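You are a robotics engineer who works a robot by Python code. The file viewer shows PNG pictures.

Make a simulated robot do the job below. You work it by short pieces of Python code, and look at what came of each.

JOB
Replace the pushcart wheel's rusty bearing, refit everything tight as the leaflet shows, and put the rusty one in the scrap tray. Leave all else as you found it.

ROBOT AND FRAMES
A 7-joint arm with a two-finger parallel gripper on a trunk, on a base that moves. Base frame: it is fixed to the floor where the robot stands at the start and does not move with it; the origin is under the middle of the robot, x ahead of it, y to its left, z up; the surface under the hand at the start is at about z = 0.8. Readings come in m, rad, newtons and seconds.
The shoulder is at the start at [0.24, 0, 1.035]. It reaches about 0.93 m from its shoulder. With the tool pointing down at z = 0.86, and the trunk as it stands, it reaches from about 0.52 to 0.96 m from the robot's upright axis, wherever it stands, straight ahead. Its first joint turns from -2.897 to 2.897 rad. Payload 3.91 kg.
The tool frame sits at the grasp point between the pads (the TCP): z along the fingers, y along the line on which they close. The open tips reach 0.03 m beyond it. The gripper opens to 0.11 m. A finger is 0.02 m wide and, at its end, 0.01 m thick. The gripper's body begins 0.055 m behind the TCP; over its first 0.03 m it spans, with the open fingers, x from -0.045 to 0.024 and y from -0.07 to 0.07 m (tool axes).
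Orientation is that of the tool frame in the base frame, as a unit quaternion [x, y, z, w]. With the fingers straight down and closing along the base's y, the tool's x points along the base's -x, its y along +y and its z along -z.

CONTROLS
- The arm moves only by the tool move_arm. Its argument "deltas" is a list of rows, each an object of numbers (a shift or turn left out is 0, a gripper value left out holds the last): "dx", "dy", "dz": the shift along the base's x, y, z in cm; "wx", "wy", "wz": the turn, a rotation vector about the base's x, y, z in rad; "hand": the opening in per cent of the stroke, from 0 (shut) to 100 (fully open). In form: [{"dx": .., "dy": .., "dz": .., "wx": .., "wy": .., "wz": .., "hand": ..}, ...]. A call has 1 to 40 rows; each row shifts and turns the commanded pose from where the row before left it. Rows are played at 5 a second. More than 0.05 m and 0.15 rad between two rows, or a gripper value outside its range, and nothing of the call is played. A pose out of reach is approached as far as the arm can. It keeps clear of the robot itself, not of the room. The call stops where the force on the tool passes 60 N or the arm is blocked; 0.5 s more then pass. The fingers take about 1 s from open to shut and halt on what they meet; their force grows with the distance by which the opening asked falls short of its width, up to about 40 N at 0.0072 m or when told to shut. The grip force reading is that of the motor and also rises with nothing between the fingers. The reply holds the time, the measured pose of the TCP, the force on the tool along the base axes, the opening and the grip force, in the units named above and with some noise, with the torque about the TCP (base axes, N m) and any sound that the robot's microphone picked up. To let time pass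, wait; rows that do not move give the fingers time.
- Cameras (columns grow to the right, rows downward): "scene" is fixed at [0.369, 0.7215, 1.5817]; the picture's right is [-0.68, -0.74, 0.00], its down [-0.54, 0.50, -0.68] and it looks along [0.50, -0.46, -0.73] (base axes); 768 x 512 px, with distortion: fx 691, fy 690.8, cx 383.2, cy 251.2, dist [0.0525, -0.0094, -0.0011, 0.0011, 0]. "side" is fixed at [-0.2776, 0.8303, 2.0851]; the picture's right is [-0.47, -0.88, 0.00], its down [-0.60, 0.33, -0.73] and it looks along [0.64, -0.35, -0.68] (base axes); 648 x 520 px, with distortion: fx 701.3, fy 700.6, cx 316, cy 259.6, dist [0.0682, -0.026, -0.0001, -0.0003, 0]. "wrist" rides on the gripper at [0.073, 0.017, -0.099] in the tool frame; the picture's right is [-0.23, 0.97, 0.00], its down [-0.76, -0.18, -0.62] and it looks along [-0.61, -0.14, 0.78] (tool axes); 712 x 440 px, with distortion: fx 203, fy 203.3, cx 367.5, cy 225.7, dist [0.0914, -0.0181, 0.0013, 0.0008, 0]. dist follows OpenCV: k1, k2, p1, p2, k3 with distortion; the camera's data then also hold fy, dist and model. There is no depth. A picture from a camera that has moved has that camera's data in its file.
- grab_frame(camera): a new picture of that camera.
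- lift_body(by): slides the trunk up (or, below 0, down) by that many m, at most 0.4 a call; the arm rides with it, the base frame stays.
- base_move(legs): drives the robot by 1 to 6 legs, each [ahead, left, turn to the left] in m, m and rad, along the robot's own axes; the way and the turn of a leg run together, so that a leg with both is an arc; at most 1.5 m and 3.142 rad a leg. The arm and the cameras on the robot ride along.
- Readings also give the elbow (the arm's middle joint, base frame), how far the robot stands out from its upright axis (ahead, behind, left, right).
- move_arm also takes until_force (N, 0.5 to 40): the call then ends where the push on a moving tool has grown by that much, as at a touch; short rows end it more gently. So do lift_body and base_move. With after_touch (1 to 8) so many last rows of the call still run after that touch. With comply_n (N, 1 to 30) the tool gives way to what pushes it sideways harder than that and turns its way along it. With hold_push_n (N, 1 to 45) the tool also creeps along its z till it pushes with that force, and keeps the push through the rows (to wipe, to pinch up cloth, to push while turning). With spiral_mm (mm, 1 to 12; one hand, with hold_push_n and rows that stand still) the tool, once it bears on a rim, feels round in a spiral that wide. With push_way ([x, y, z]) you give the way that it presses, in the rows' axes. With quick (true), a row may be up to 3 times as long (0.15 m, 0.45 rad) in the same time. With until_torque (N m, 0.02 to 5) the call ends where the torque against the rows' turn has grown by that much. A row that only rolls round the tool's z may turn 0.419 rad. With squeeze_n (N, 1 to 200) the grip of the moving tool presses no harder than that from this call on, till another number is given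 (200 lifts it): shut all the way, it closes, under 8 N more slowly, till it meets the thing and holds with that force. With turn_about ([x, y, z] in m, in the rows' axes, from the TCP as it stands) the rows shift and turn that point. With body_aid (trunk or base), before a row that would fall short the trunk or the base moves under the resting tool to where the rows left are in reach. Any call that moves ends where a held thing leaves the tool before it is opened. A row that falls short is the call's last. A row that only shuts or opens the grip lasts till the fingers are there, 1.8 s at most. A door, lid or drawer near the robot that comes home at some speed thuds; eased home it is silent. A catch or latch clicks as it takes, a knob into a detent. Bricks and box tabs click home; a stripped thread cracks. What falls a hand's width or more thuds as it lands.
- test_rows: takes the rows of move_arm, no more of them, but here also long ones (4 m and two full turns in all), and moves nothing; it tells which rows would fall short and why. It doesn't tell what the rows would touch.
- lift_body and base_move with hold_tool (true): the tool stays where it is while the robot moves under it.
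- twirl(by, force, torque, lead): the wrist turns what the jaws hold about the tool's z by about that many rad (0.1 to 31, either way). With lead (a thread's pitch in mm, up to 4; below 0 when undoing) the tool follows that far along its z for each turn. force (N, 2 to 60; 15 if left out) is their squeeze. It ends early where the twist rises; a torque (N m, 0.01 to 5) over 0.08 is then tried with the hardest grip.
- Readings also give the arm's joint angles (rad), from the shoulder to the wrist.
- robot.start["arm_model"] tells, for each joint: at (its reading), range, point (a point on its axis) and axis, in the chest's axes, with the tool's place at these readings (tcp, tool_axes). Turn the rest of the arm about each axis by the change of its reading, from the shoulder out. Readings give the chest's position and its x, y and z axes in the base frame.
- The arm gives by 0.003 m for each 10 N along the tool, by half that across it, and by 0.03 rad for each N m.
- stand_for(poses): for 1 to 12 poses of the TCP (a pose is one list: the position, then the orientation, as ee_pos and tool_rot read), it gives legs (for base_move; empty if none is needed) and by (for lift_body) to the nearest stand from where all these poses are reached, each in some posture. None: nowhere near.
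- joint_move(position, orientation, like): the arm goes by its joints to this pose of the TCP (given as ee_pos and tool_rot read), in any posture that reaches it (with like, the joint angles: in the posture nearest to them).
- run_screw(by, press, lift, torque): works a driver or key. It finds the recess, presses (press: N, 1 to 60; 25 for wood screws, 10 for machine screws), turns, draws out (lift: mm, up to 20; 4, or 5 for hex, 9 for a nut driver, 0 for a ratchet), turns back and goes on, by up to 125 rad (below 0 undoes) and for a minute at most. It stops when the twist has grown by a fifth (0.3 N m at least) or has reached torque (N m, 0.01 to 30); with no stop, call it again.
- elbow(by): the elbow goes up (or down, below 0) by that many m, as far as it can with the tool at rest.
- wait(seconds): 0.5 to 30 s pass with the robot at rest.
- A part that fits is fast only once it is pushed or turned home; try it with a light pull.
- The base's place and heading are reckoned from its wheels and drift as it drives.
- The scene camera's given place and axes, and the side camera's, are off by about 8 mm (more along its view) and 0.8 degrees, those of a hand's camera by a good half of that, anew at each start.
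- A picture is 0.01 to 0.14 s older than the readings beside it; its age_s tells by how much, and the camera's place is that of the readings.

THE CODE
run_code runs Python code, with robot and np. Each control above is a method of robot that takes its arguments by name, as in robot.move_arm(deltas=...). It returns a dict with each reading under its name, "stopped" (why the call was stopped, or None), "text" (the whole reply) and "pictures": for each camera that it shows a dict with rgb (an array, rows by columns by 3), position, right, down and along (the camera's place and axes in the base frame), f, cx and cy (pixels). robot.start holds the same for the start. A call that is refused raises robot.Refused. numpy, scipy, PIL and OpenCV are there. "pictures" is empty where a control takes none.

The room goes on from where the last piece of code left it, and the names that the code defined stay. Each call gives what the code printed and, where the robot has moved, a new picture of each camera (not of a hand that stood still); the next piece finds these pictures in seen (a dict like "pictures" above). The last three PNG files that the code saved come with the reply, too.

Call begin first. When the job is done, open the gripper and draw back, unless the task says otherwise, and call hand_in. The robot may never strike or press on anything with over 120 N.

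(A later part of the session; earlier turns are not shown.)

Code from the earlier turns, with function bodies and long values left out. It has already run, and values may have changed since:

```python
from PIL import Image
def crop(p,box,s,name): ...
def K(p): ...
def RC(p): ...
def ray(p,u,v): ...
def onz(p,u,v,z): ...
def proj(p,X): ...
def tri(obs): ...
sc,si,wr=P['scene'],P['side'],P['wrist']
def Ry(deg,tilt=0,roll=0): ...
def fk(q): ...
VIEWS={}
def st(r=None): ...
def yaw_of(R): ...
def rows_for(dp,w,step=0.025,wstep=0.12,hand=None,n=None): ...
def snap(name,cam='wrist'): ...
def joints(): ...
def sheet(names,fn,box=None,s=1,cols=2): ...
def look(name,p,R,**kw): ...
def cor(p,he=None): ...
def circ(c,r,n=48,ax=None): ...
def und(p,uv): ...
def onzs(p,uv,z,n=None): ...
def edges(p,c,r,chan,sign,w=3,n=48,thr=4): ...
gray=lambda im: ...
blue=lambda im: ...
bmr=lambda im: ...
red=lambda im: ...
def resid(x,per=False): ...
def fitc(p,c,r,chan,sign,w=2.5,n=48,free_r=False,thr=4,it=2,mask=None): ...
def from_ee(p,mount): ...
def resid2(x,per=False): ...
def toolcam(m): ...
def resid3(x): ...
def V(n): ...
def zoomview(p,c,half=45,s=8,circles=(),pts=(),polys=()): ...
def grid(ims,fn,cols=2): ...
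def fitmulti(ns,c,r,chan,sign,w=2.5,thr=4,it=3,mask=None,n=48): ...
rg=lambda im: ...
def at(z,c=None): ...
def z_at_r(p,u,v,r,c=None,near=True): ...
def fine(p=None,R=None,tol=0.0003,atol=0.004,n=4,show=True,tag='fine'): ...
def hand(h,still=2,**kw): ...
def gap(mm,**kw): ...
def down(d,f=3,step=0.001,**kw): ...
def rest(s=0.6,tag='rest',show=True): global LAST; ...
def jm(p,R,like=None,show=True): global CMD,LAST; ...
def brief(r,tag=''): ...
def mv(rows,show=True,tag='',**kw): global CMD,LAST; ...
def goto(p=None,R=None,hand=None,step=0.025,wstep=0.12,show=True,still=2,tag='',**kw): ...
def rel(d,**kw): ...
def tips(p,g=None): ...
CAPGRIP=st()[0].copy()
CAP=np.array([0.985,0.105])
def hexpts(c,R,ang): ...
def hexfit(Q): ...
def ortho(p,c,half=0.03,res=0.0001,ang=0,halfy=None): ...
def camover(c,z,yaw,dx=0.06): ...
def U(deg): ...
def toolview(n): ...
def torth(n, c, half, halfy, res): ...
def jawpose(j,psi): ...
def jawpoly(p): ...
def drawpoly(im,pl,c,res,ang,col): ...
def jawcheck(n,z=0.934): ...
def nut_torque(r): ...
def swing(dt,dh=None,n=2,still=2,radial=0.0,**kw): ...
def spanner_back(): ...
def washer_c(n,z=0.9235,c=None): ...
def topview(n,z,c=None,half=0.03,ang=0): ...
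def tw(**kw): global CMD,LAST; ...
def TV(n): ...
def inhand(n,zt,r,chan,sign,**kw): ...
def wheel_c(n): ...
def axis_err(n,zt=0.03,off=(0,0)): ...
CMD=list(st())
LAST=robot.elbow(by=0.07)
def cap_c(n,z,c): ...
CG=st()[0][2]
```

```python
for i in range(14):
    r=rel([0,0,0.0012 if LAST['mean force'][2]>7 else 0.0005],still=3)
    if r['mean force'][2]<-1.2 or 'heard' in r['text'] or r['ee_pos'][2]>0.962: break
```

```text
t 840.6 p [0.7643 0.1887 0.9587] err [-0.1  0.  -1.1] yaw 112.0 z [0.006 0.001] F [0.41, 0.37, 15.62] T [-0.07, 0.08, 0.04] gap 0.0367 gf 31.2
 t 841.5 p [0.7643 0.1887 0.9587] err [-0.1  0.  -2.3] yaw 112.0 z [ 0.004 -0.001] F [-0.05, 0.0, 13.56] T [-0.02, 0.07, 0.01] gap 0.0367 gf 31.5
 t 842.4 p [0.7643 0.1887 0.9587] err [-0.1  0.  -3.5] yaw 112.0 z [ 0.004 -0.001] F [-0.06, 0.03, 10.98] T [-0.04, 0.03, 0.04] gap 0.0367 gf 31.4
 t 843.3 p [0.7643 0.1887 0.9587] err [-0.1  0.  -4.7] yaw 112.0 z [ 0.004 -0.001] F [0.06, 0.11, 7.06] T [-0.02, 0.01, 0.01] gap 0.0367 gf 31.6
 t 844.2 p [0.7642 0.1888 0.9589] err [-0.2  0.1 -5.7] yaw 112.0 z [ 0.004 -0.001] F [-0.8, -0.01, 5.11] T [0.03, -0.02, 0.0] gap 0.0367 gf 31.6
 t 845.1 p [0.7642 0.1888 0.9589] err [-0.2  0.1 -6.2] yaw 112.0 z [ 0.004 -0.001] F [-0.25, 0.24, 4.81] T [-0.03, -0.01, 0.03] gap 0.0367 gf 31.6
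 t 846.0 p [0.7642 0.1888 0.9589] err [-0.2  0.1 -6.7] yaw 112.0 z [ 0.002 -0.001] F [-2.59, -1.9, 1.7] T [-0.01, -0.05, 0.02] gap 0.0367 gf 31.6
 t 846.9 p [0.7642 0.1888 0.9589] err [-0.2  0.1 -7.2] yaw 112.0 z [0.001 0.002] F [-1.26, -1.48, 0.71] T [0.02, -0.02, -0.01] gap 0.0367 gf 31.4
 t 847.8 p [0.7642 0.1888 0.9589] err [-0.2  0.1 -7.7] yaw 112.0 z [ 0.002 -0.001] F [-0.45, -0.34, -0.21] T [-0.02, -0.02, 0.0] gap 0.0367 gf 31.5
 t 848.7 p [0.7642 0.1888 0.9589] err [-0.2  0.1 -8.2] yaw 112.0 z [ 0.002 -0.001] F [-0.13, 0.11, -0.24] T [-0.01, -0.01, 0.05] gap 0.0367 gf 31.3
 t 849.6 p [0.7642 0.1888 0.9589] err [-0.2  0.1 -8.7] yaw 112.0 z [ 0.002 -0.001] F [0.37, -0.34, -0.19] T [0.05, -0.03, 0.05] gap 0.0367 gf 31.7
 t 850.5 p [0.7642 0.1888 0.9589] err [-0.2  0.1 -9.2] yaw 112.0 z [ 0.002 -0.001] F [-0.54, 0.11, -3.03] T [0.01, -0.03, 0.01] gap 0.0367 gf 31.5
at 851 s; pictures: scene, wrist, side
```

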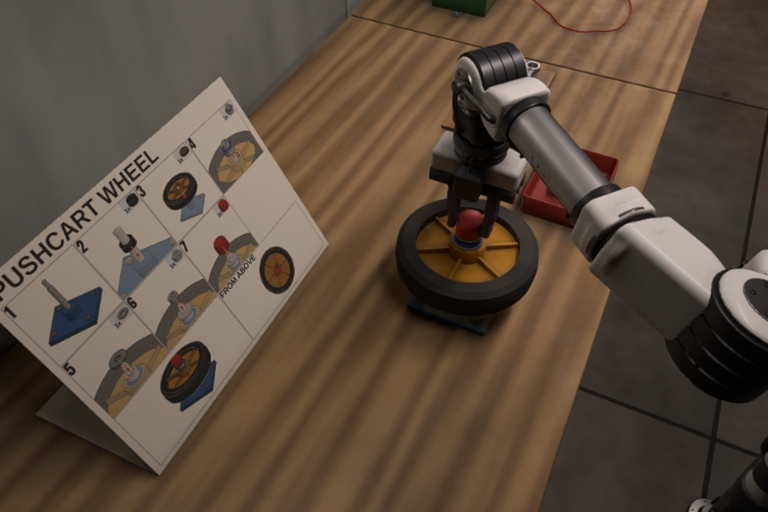

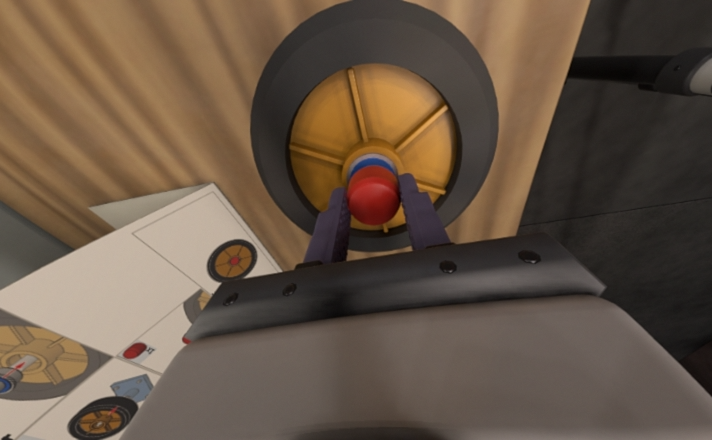

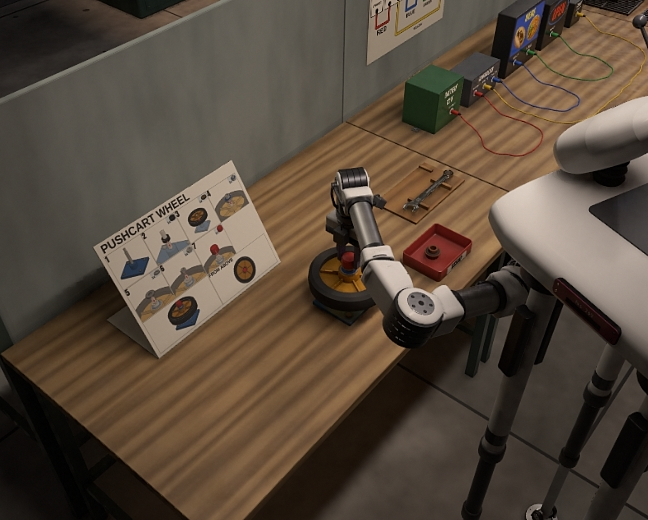

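```python
rel([0,0,-0.002],still=2);gap(60,squeeze_n=200)
rel([0,0,0.06],step=0.01);hand(100)
look('e0',[0.79,0.13,1.0],Ry(112))
goto([0.79,0.13,1.08]);goto([0.85,-0.17,1.08],Ry(20));rest(1.0);joints()
snap('es','scene');snap('esi','side');snap('ew')
a=np.array(Image.fromarray(sc['rgb']).crop((380,30,660,350)).resize((700,800),Image.LANCZOS));b=np.array(Image.fromarray(VIEWS['es']['rgb']).crop((380,30,660,350)).resize((700,800),Image.LANCZOS))
grid([a,b],'a.png')
grid([zoomview(V('w3'),at(.92),half=40,s=8),zoomview(V('e0'),at(.92),half=40,s=8),zoomview(sc,at(.92),half=40,s=8),zoomview(VIEWS['es'],at(.92),half=40,s=8)],'b.png')
```

```text
t 851.2 p [0.7642 0.1888 0.9589] err [-0.2  0.1 -7.2] yaw 112.0 z [ 0.002 -0.001] F [-0.3, -0.65, -0.06] T [0.0, 0.0, 0.0] gap 0.0367 gf 31.5
 t 852.4 p [0.765  0.1884 0.9572] err [ 0.6 -0.3 -8.9] yaw 112.0 z [ 0.002 -0.001] F [-0.08, 0.04, 0.54] T [0.02, 0.0, 0.01] gap 0.06 gf 0.1
 t 854.3 p [0.7643 0.1895 1.0187] err [-0.1  0.8 -7.4] yaw 112.0 z [ 0.002 -0.001] F [0.09, -0.14, 0.12] T [-0.03, -0.02, 0.01] gap 0.06 gf 0.0
 t 855.7 p [0.7644 0.1895 1.0186] err [ 0.   0.8 -7.5] yaw 112.0 z [ 0.002 -0.001] F [-0.14, -0.17, -0.08] T [0.0, -0.02, 0.0] gap 0.1104 gf 0.2
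 t 857.0 p [0.7889 0.1305 0.9928] err [-1.1  0.5 -7.2] yaw 112.0 z [0.001 0.002] F [0.36, -0.41, -0.19] T [0.02, 0.04, 0.02] gap 0.1104 gf 0.0
 t 858.3 p [0.789  0.1302 1.0731] err [-1.   0.2 -6.9] yaw 112.0 z [ 0.002 -0.001] F [0.4, 0.04, 0.51] T [0.03, -0.02, 0.02] gap 0.1104 gf 0.1
 t 861.6 p [ 0.8496 -0.1706  1.0727] err [-0.4 -0.6 -7.3] yaw 19.8 z [-0.001  0.004] F [0.15, -0.6, -0.09] T [0.0, 0.0, -0.04] gap 0.1104 gf 0.1
rest t 862.6 p [ 0.8496 -0.1705  1.0727] err [-0.4 -0.5 -7.3] yaw 19.8 z [-0.     0.002] F [-0.28, 0.14, -0.05] T [0.01, -0.01, 0.03] gap 0.1104 gf 0.1
[-0.81, 1.904, 1.157, 1.854, 1.122, 1.848, 1.616] [0.6918, 0.1323, 1.166] [0.335, -0.0883, 1.0335] [0.1939, -0.0907, -0.001]
at 863 s; pictures: scene, wrist, side, a.png, b.png
```

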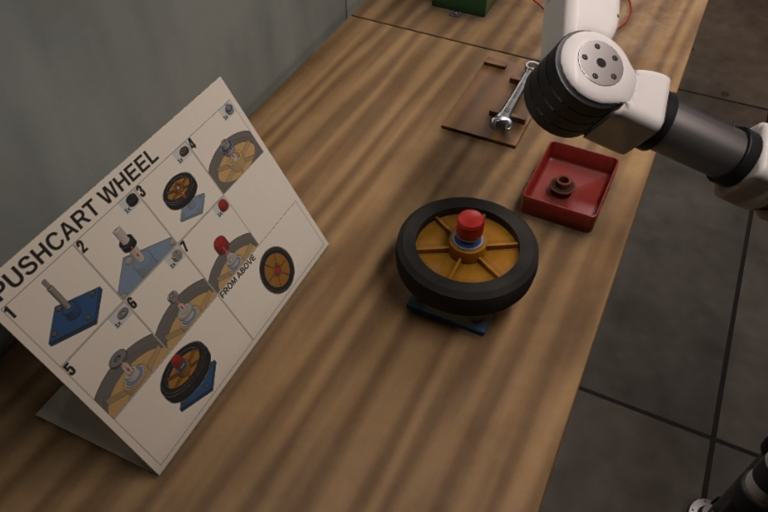

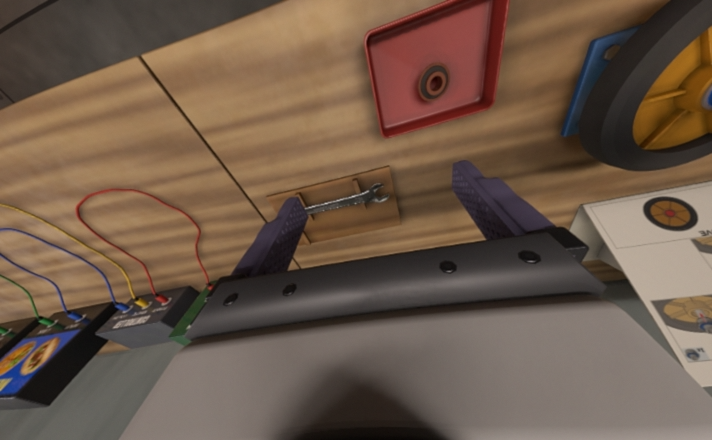

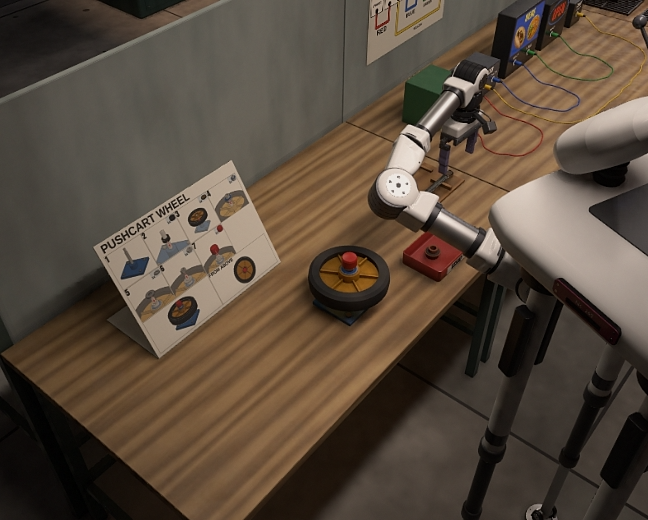

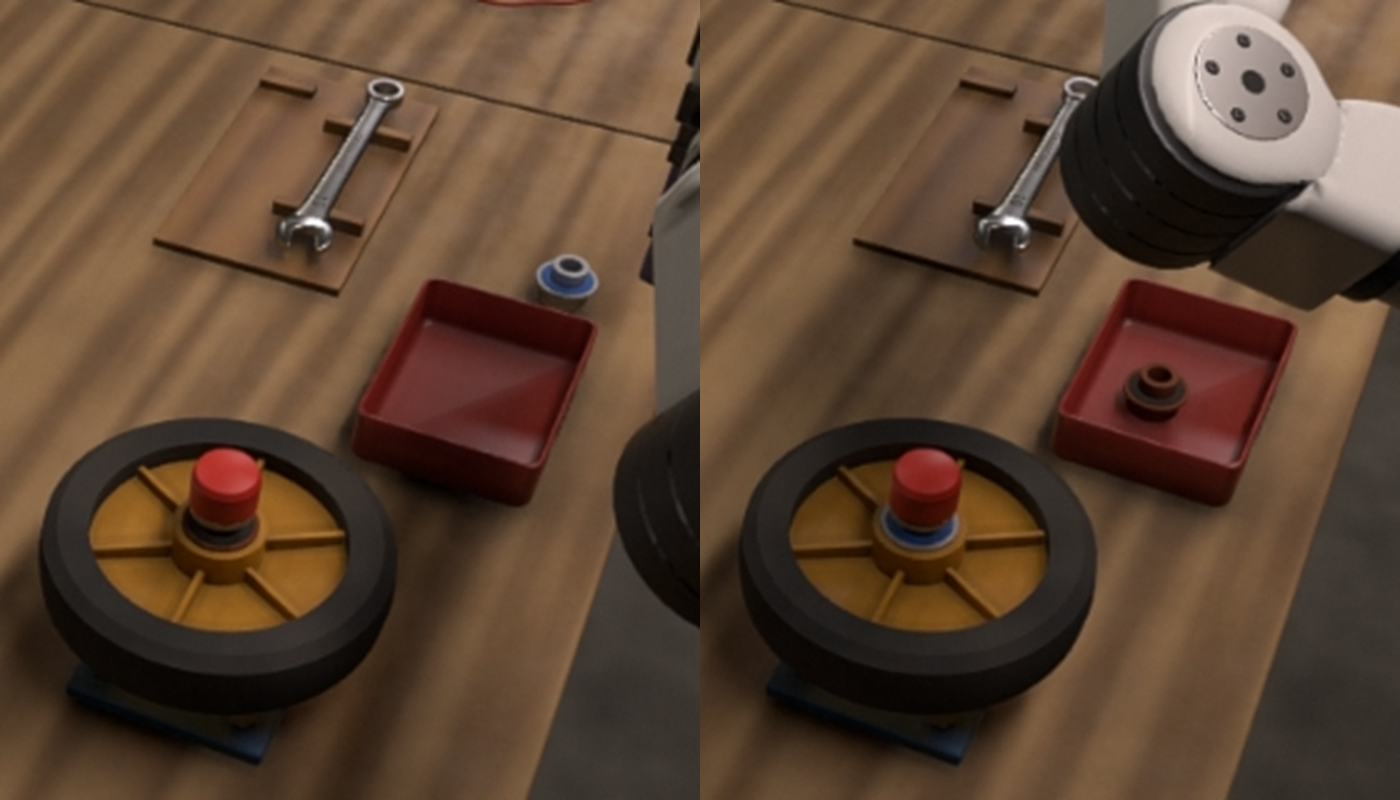

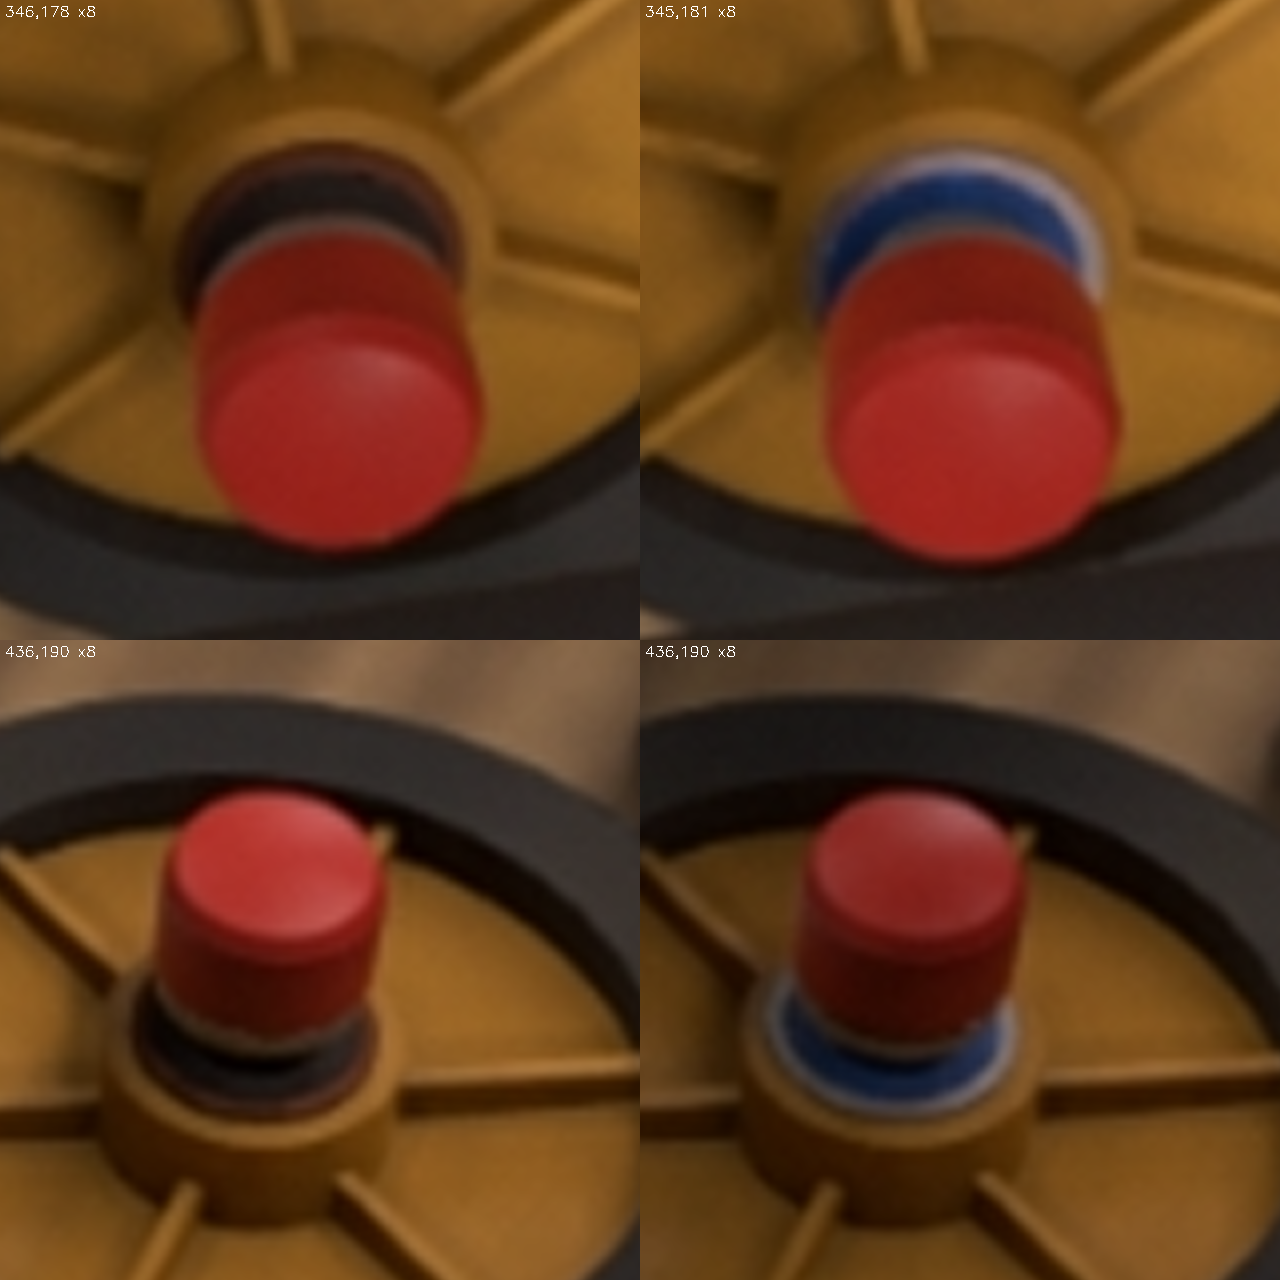

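Request:
hand_in()

```text
Handed in.
```

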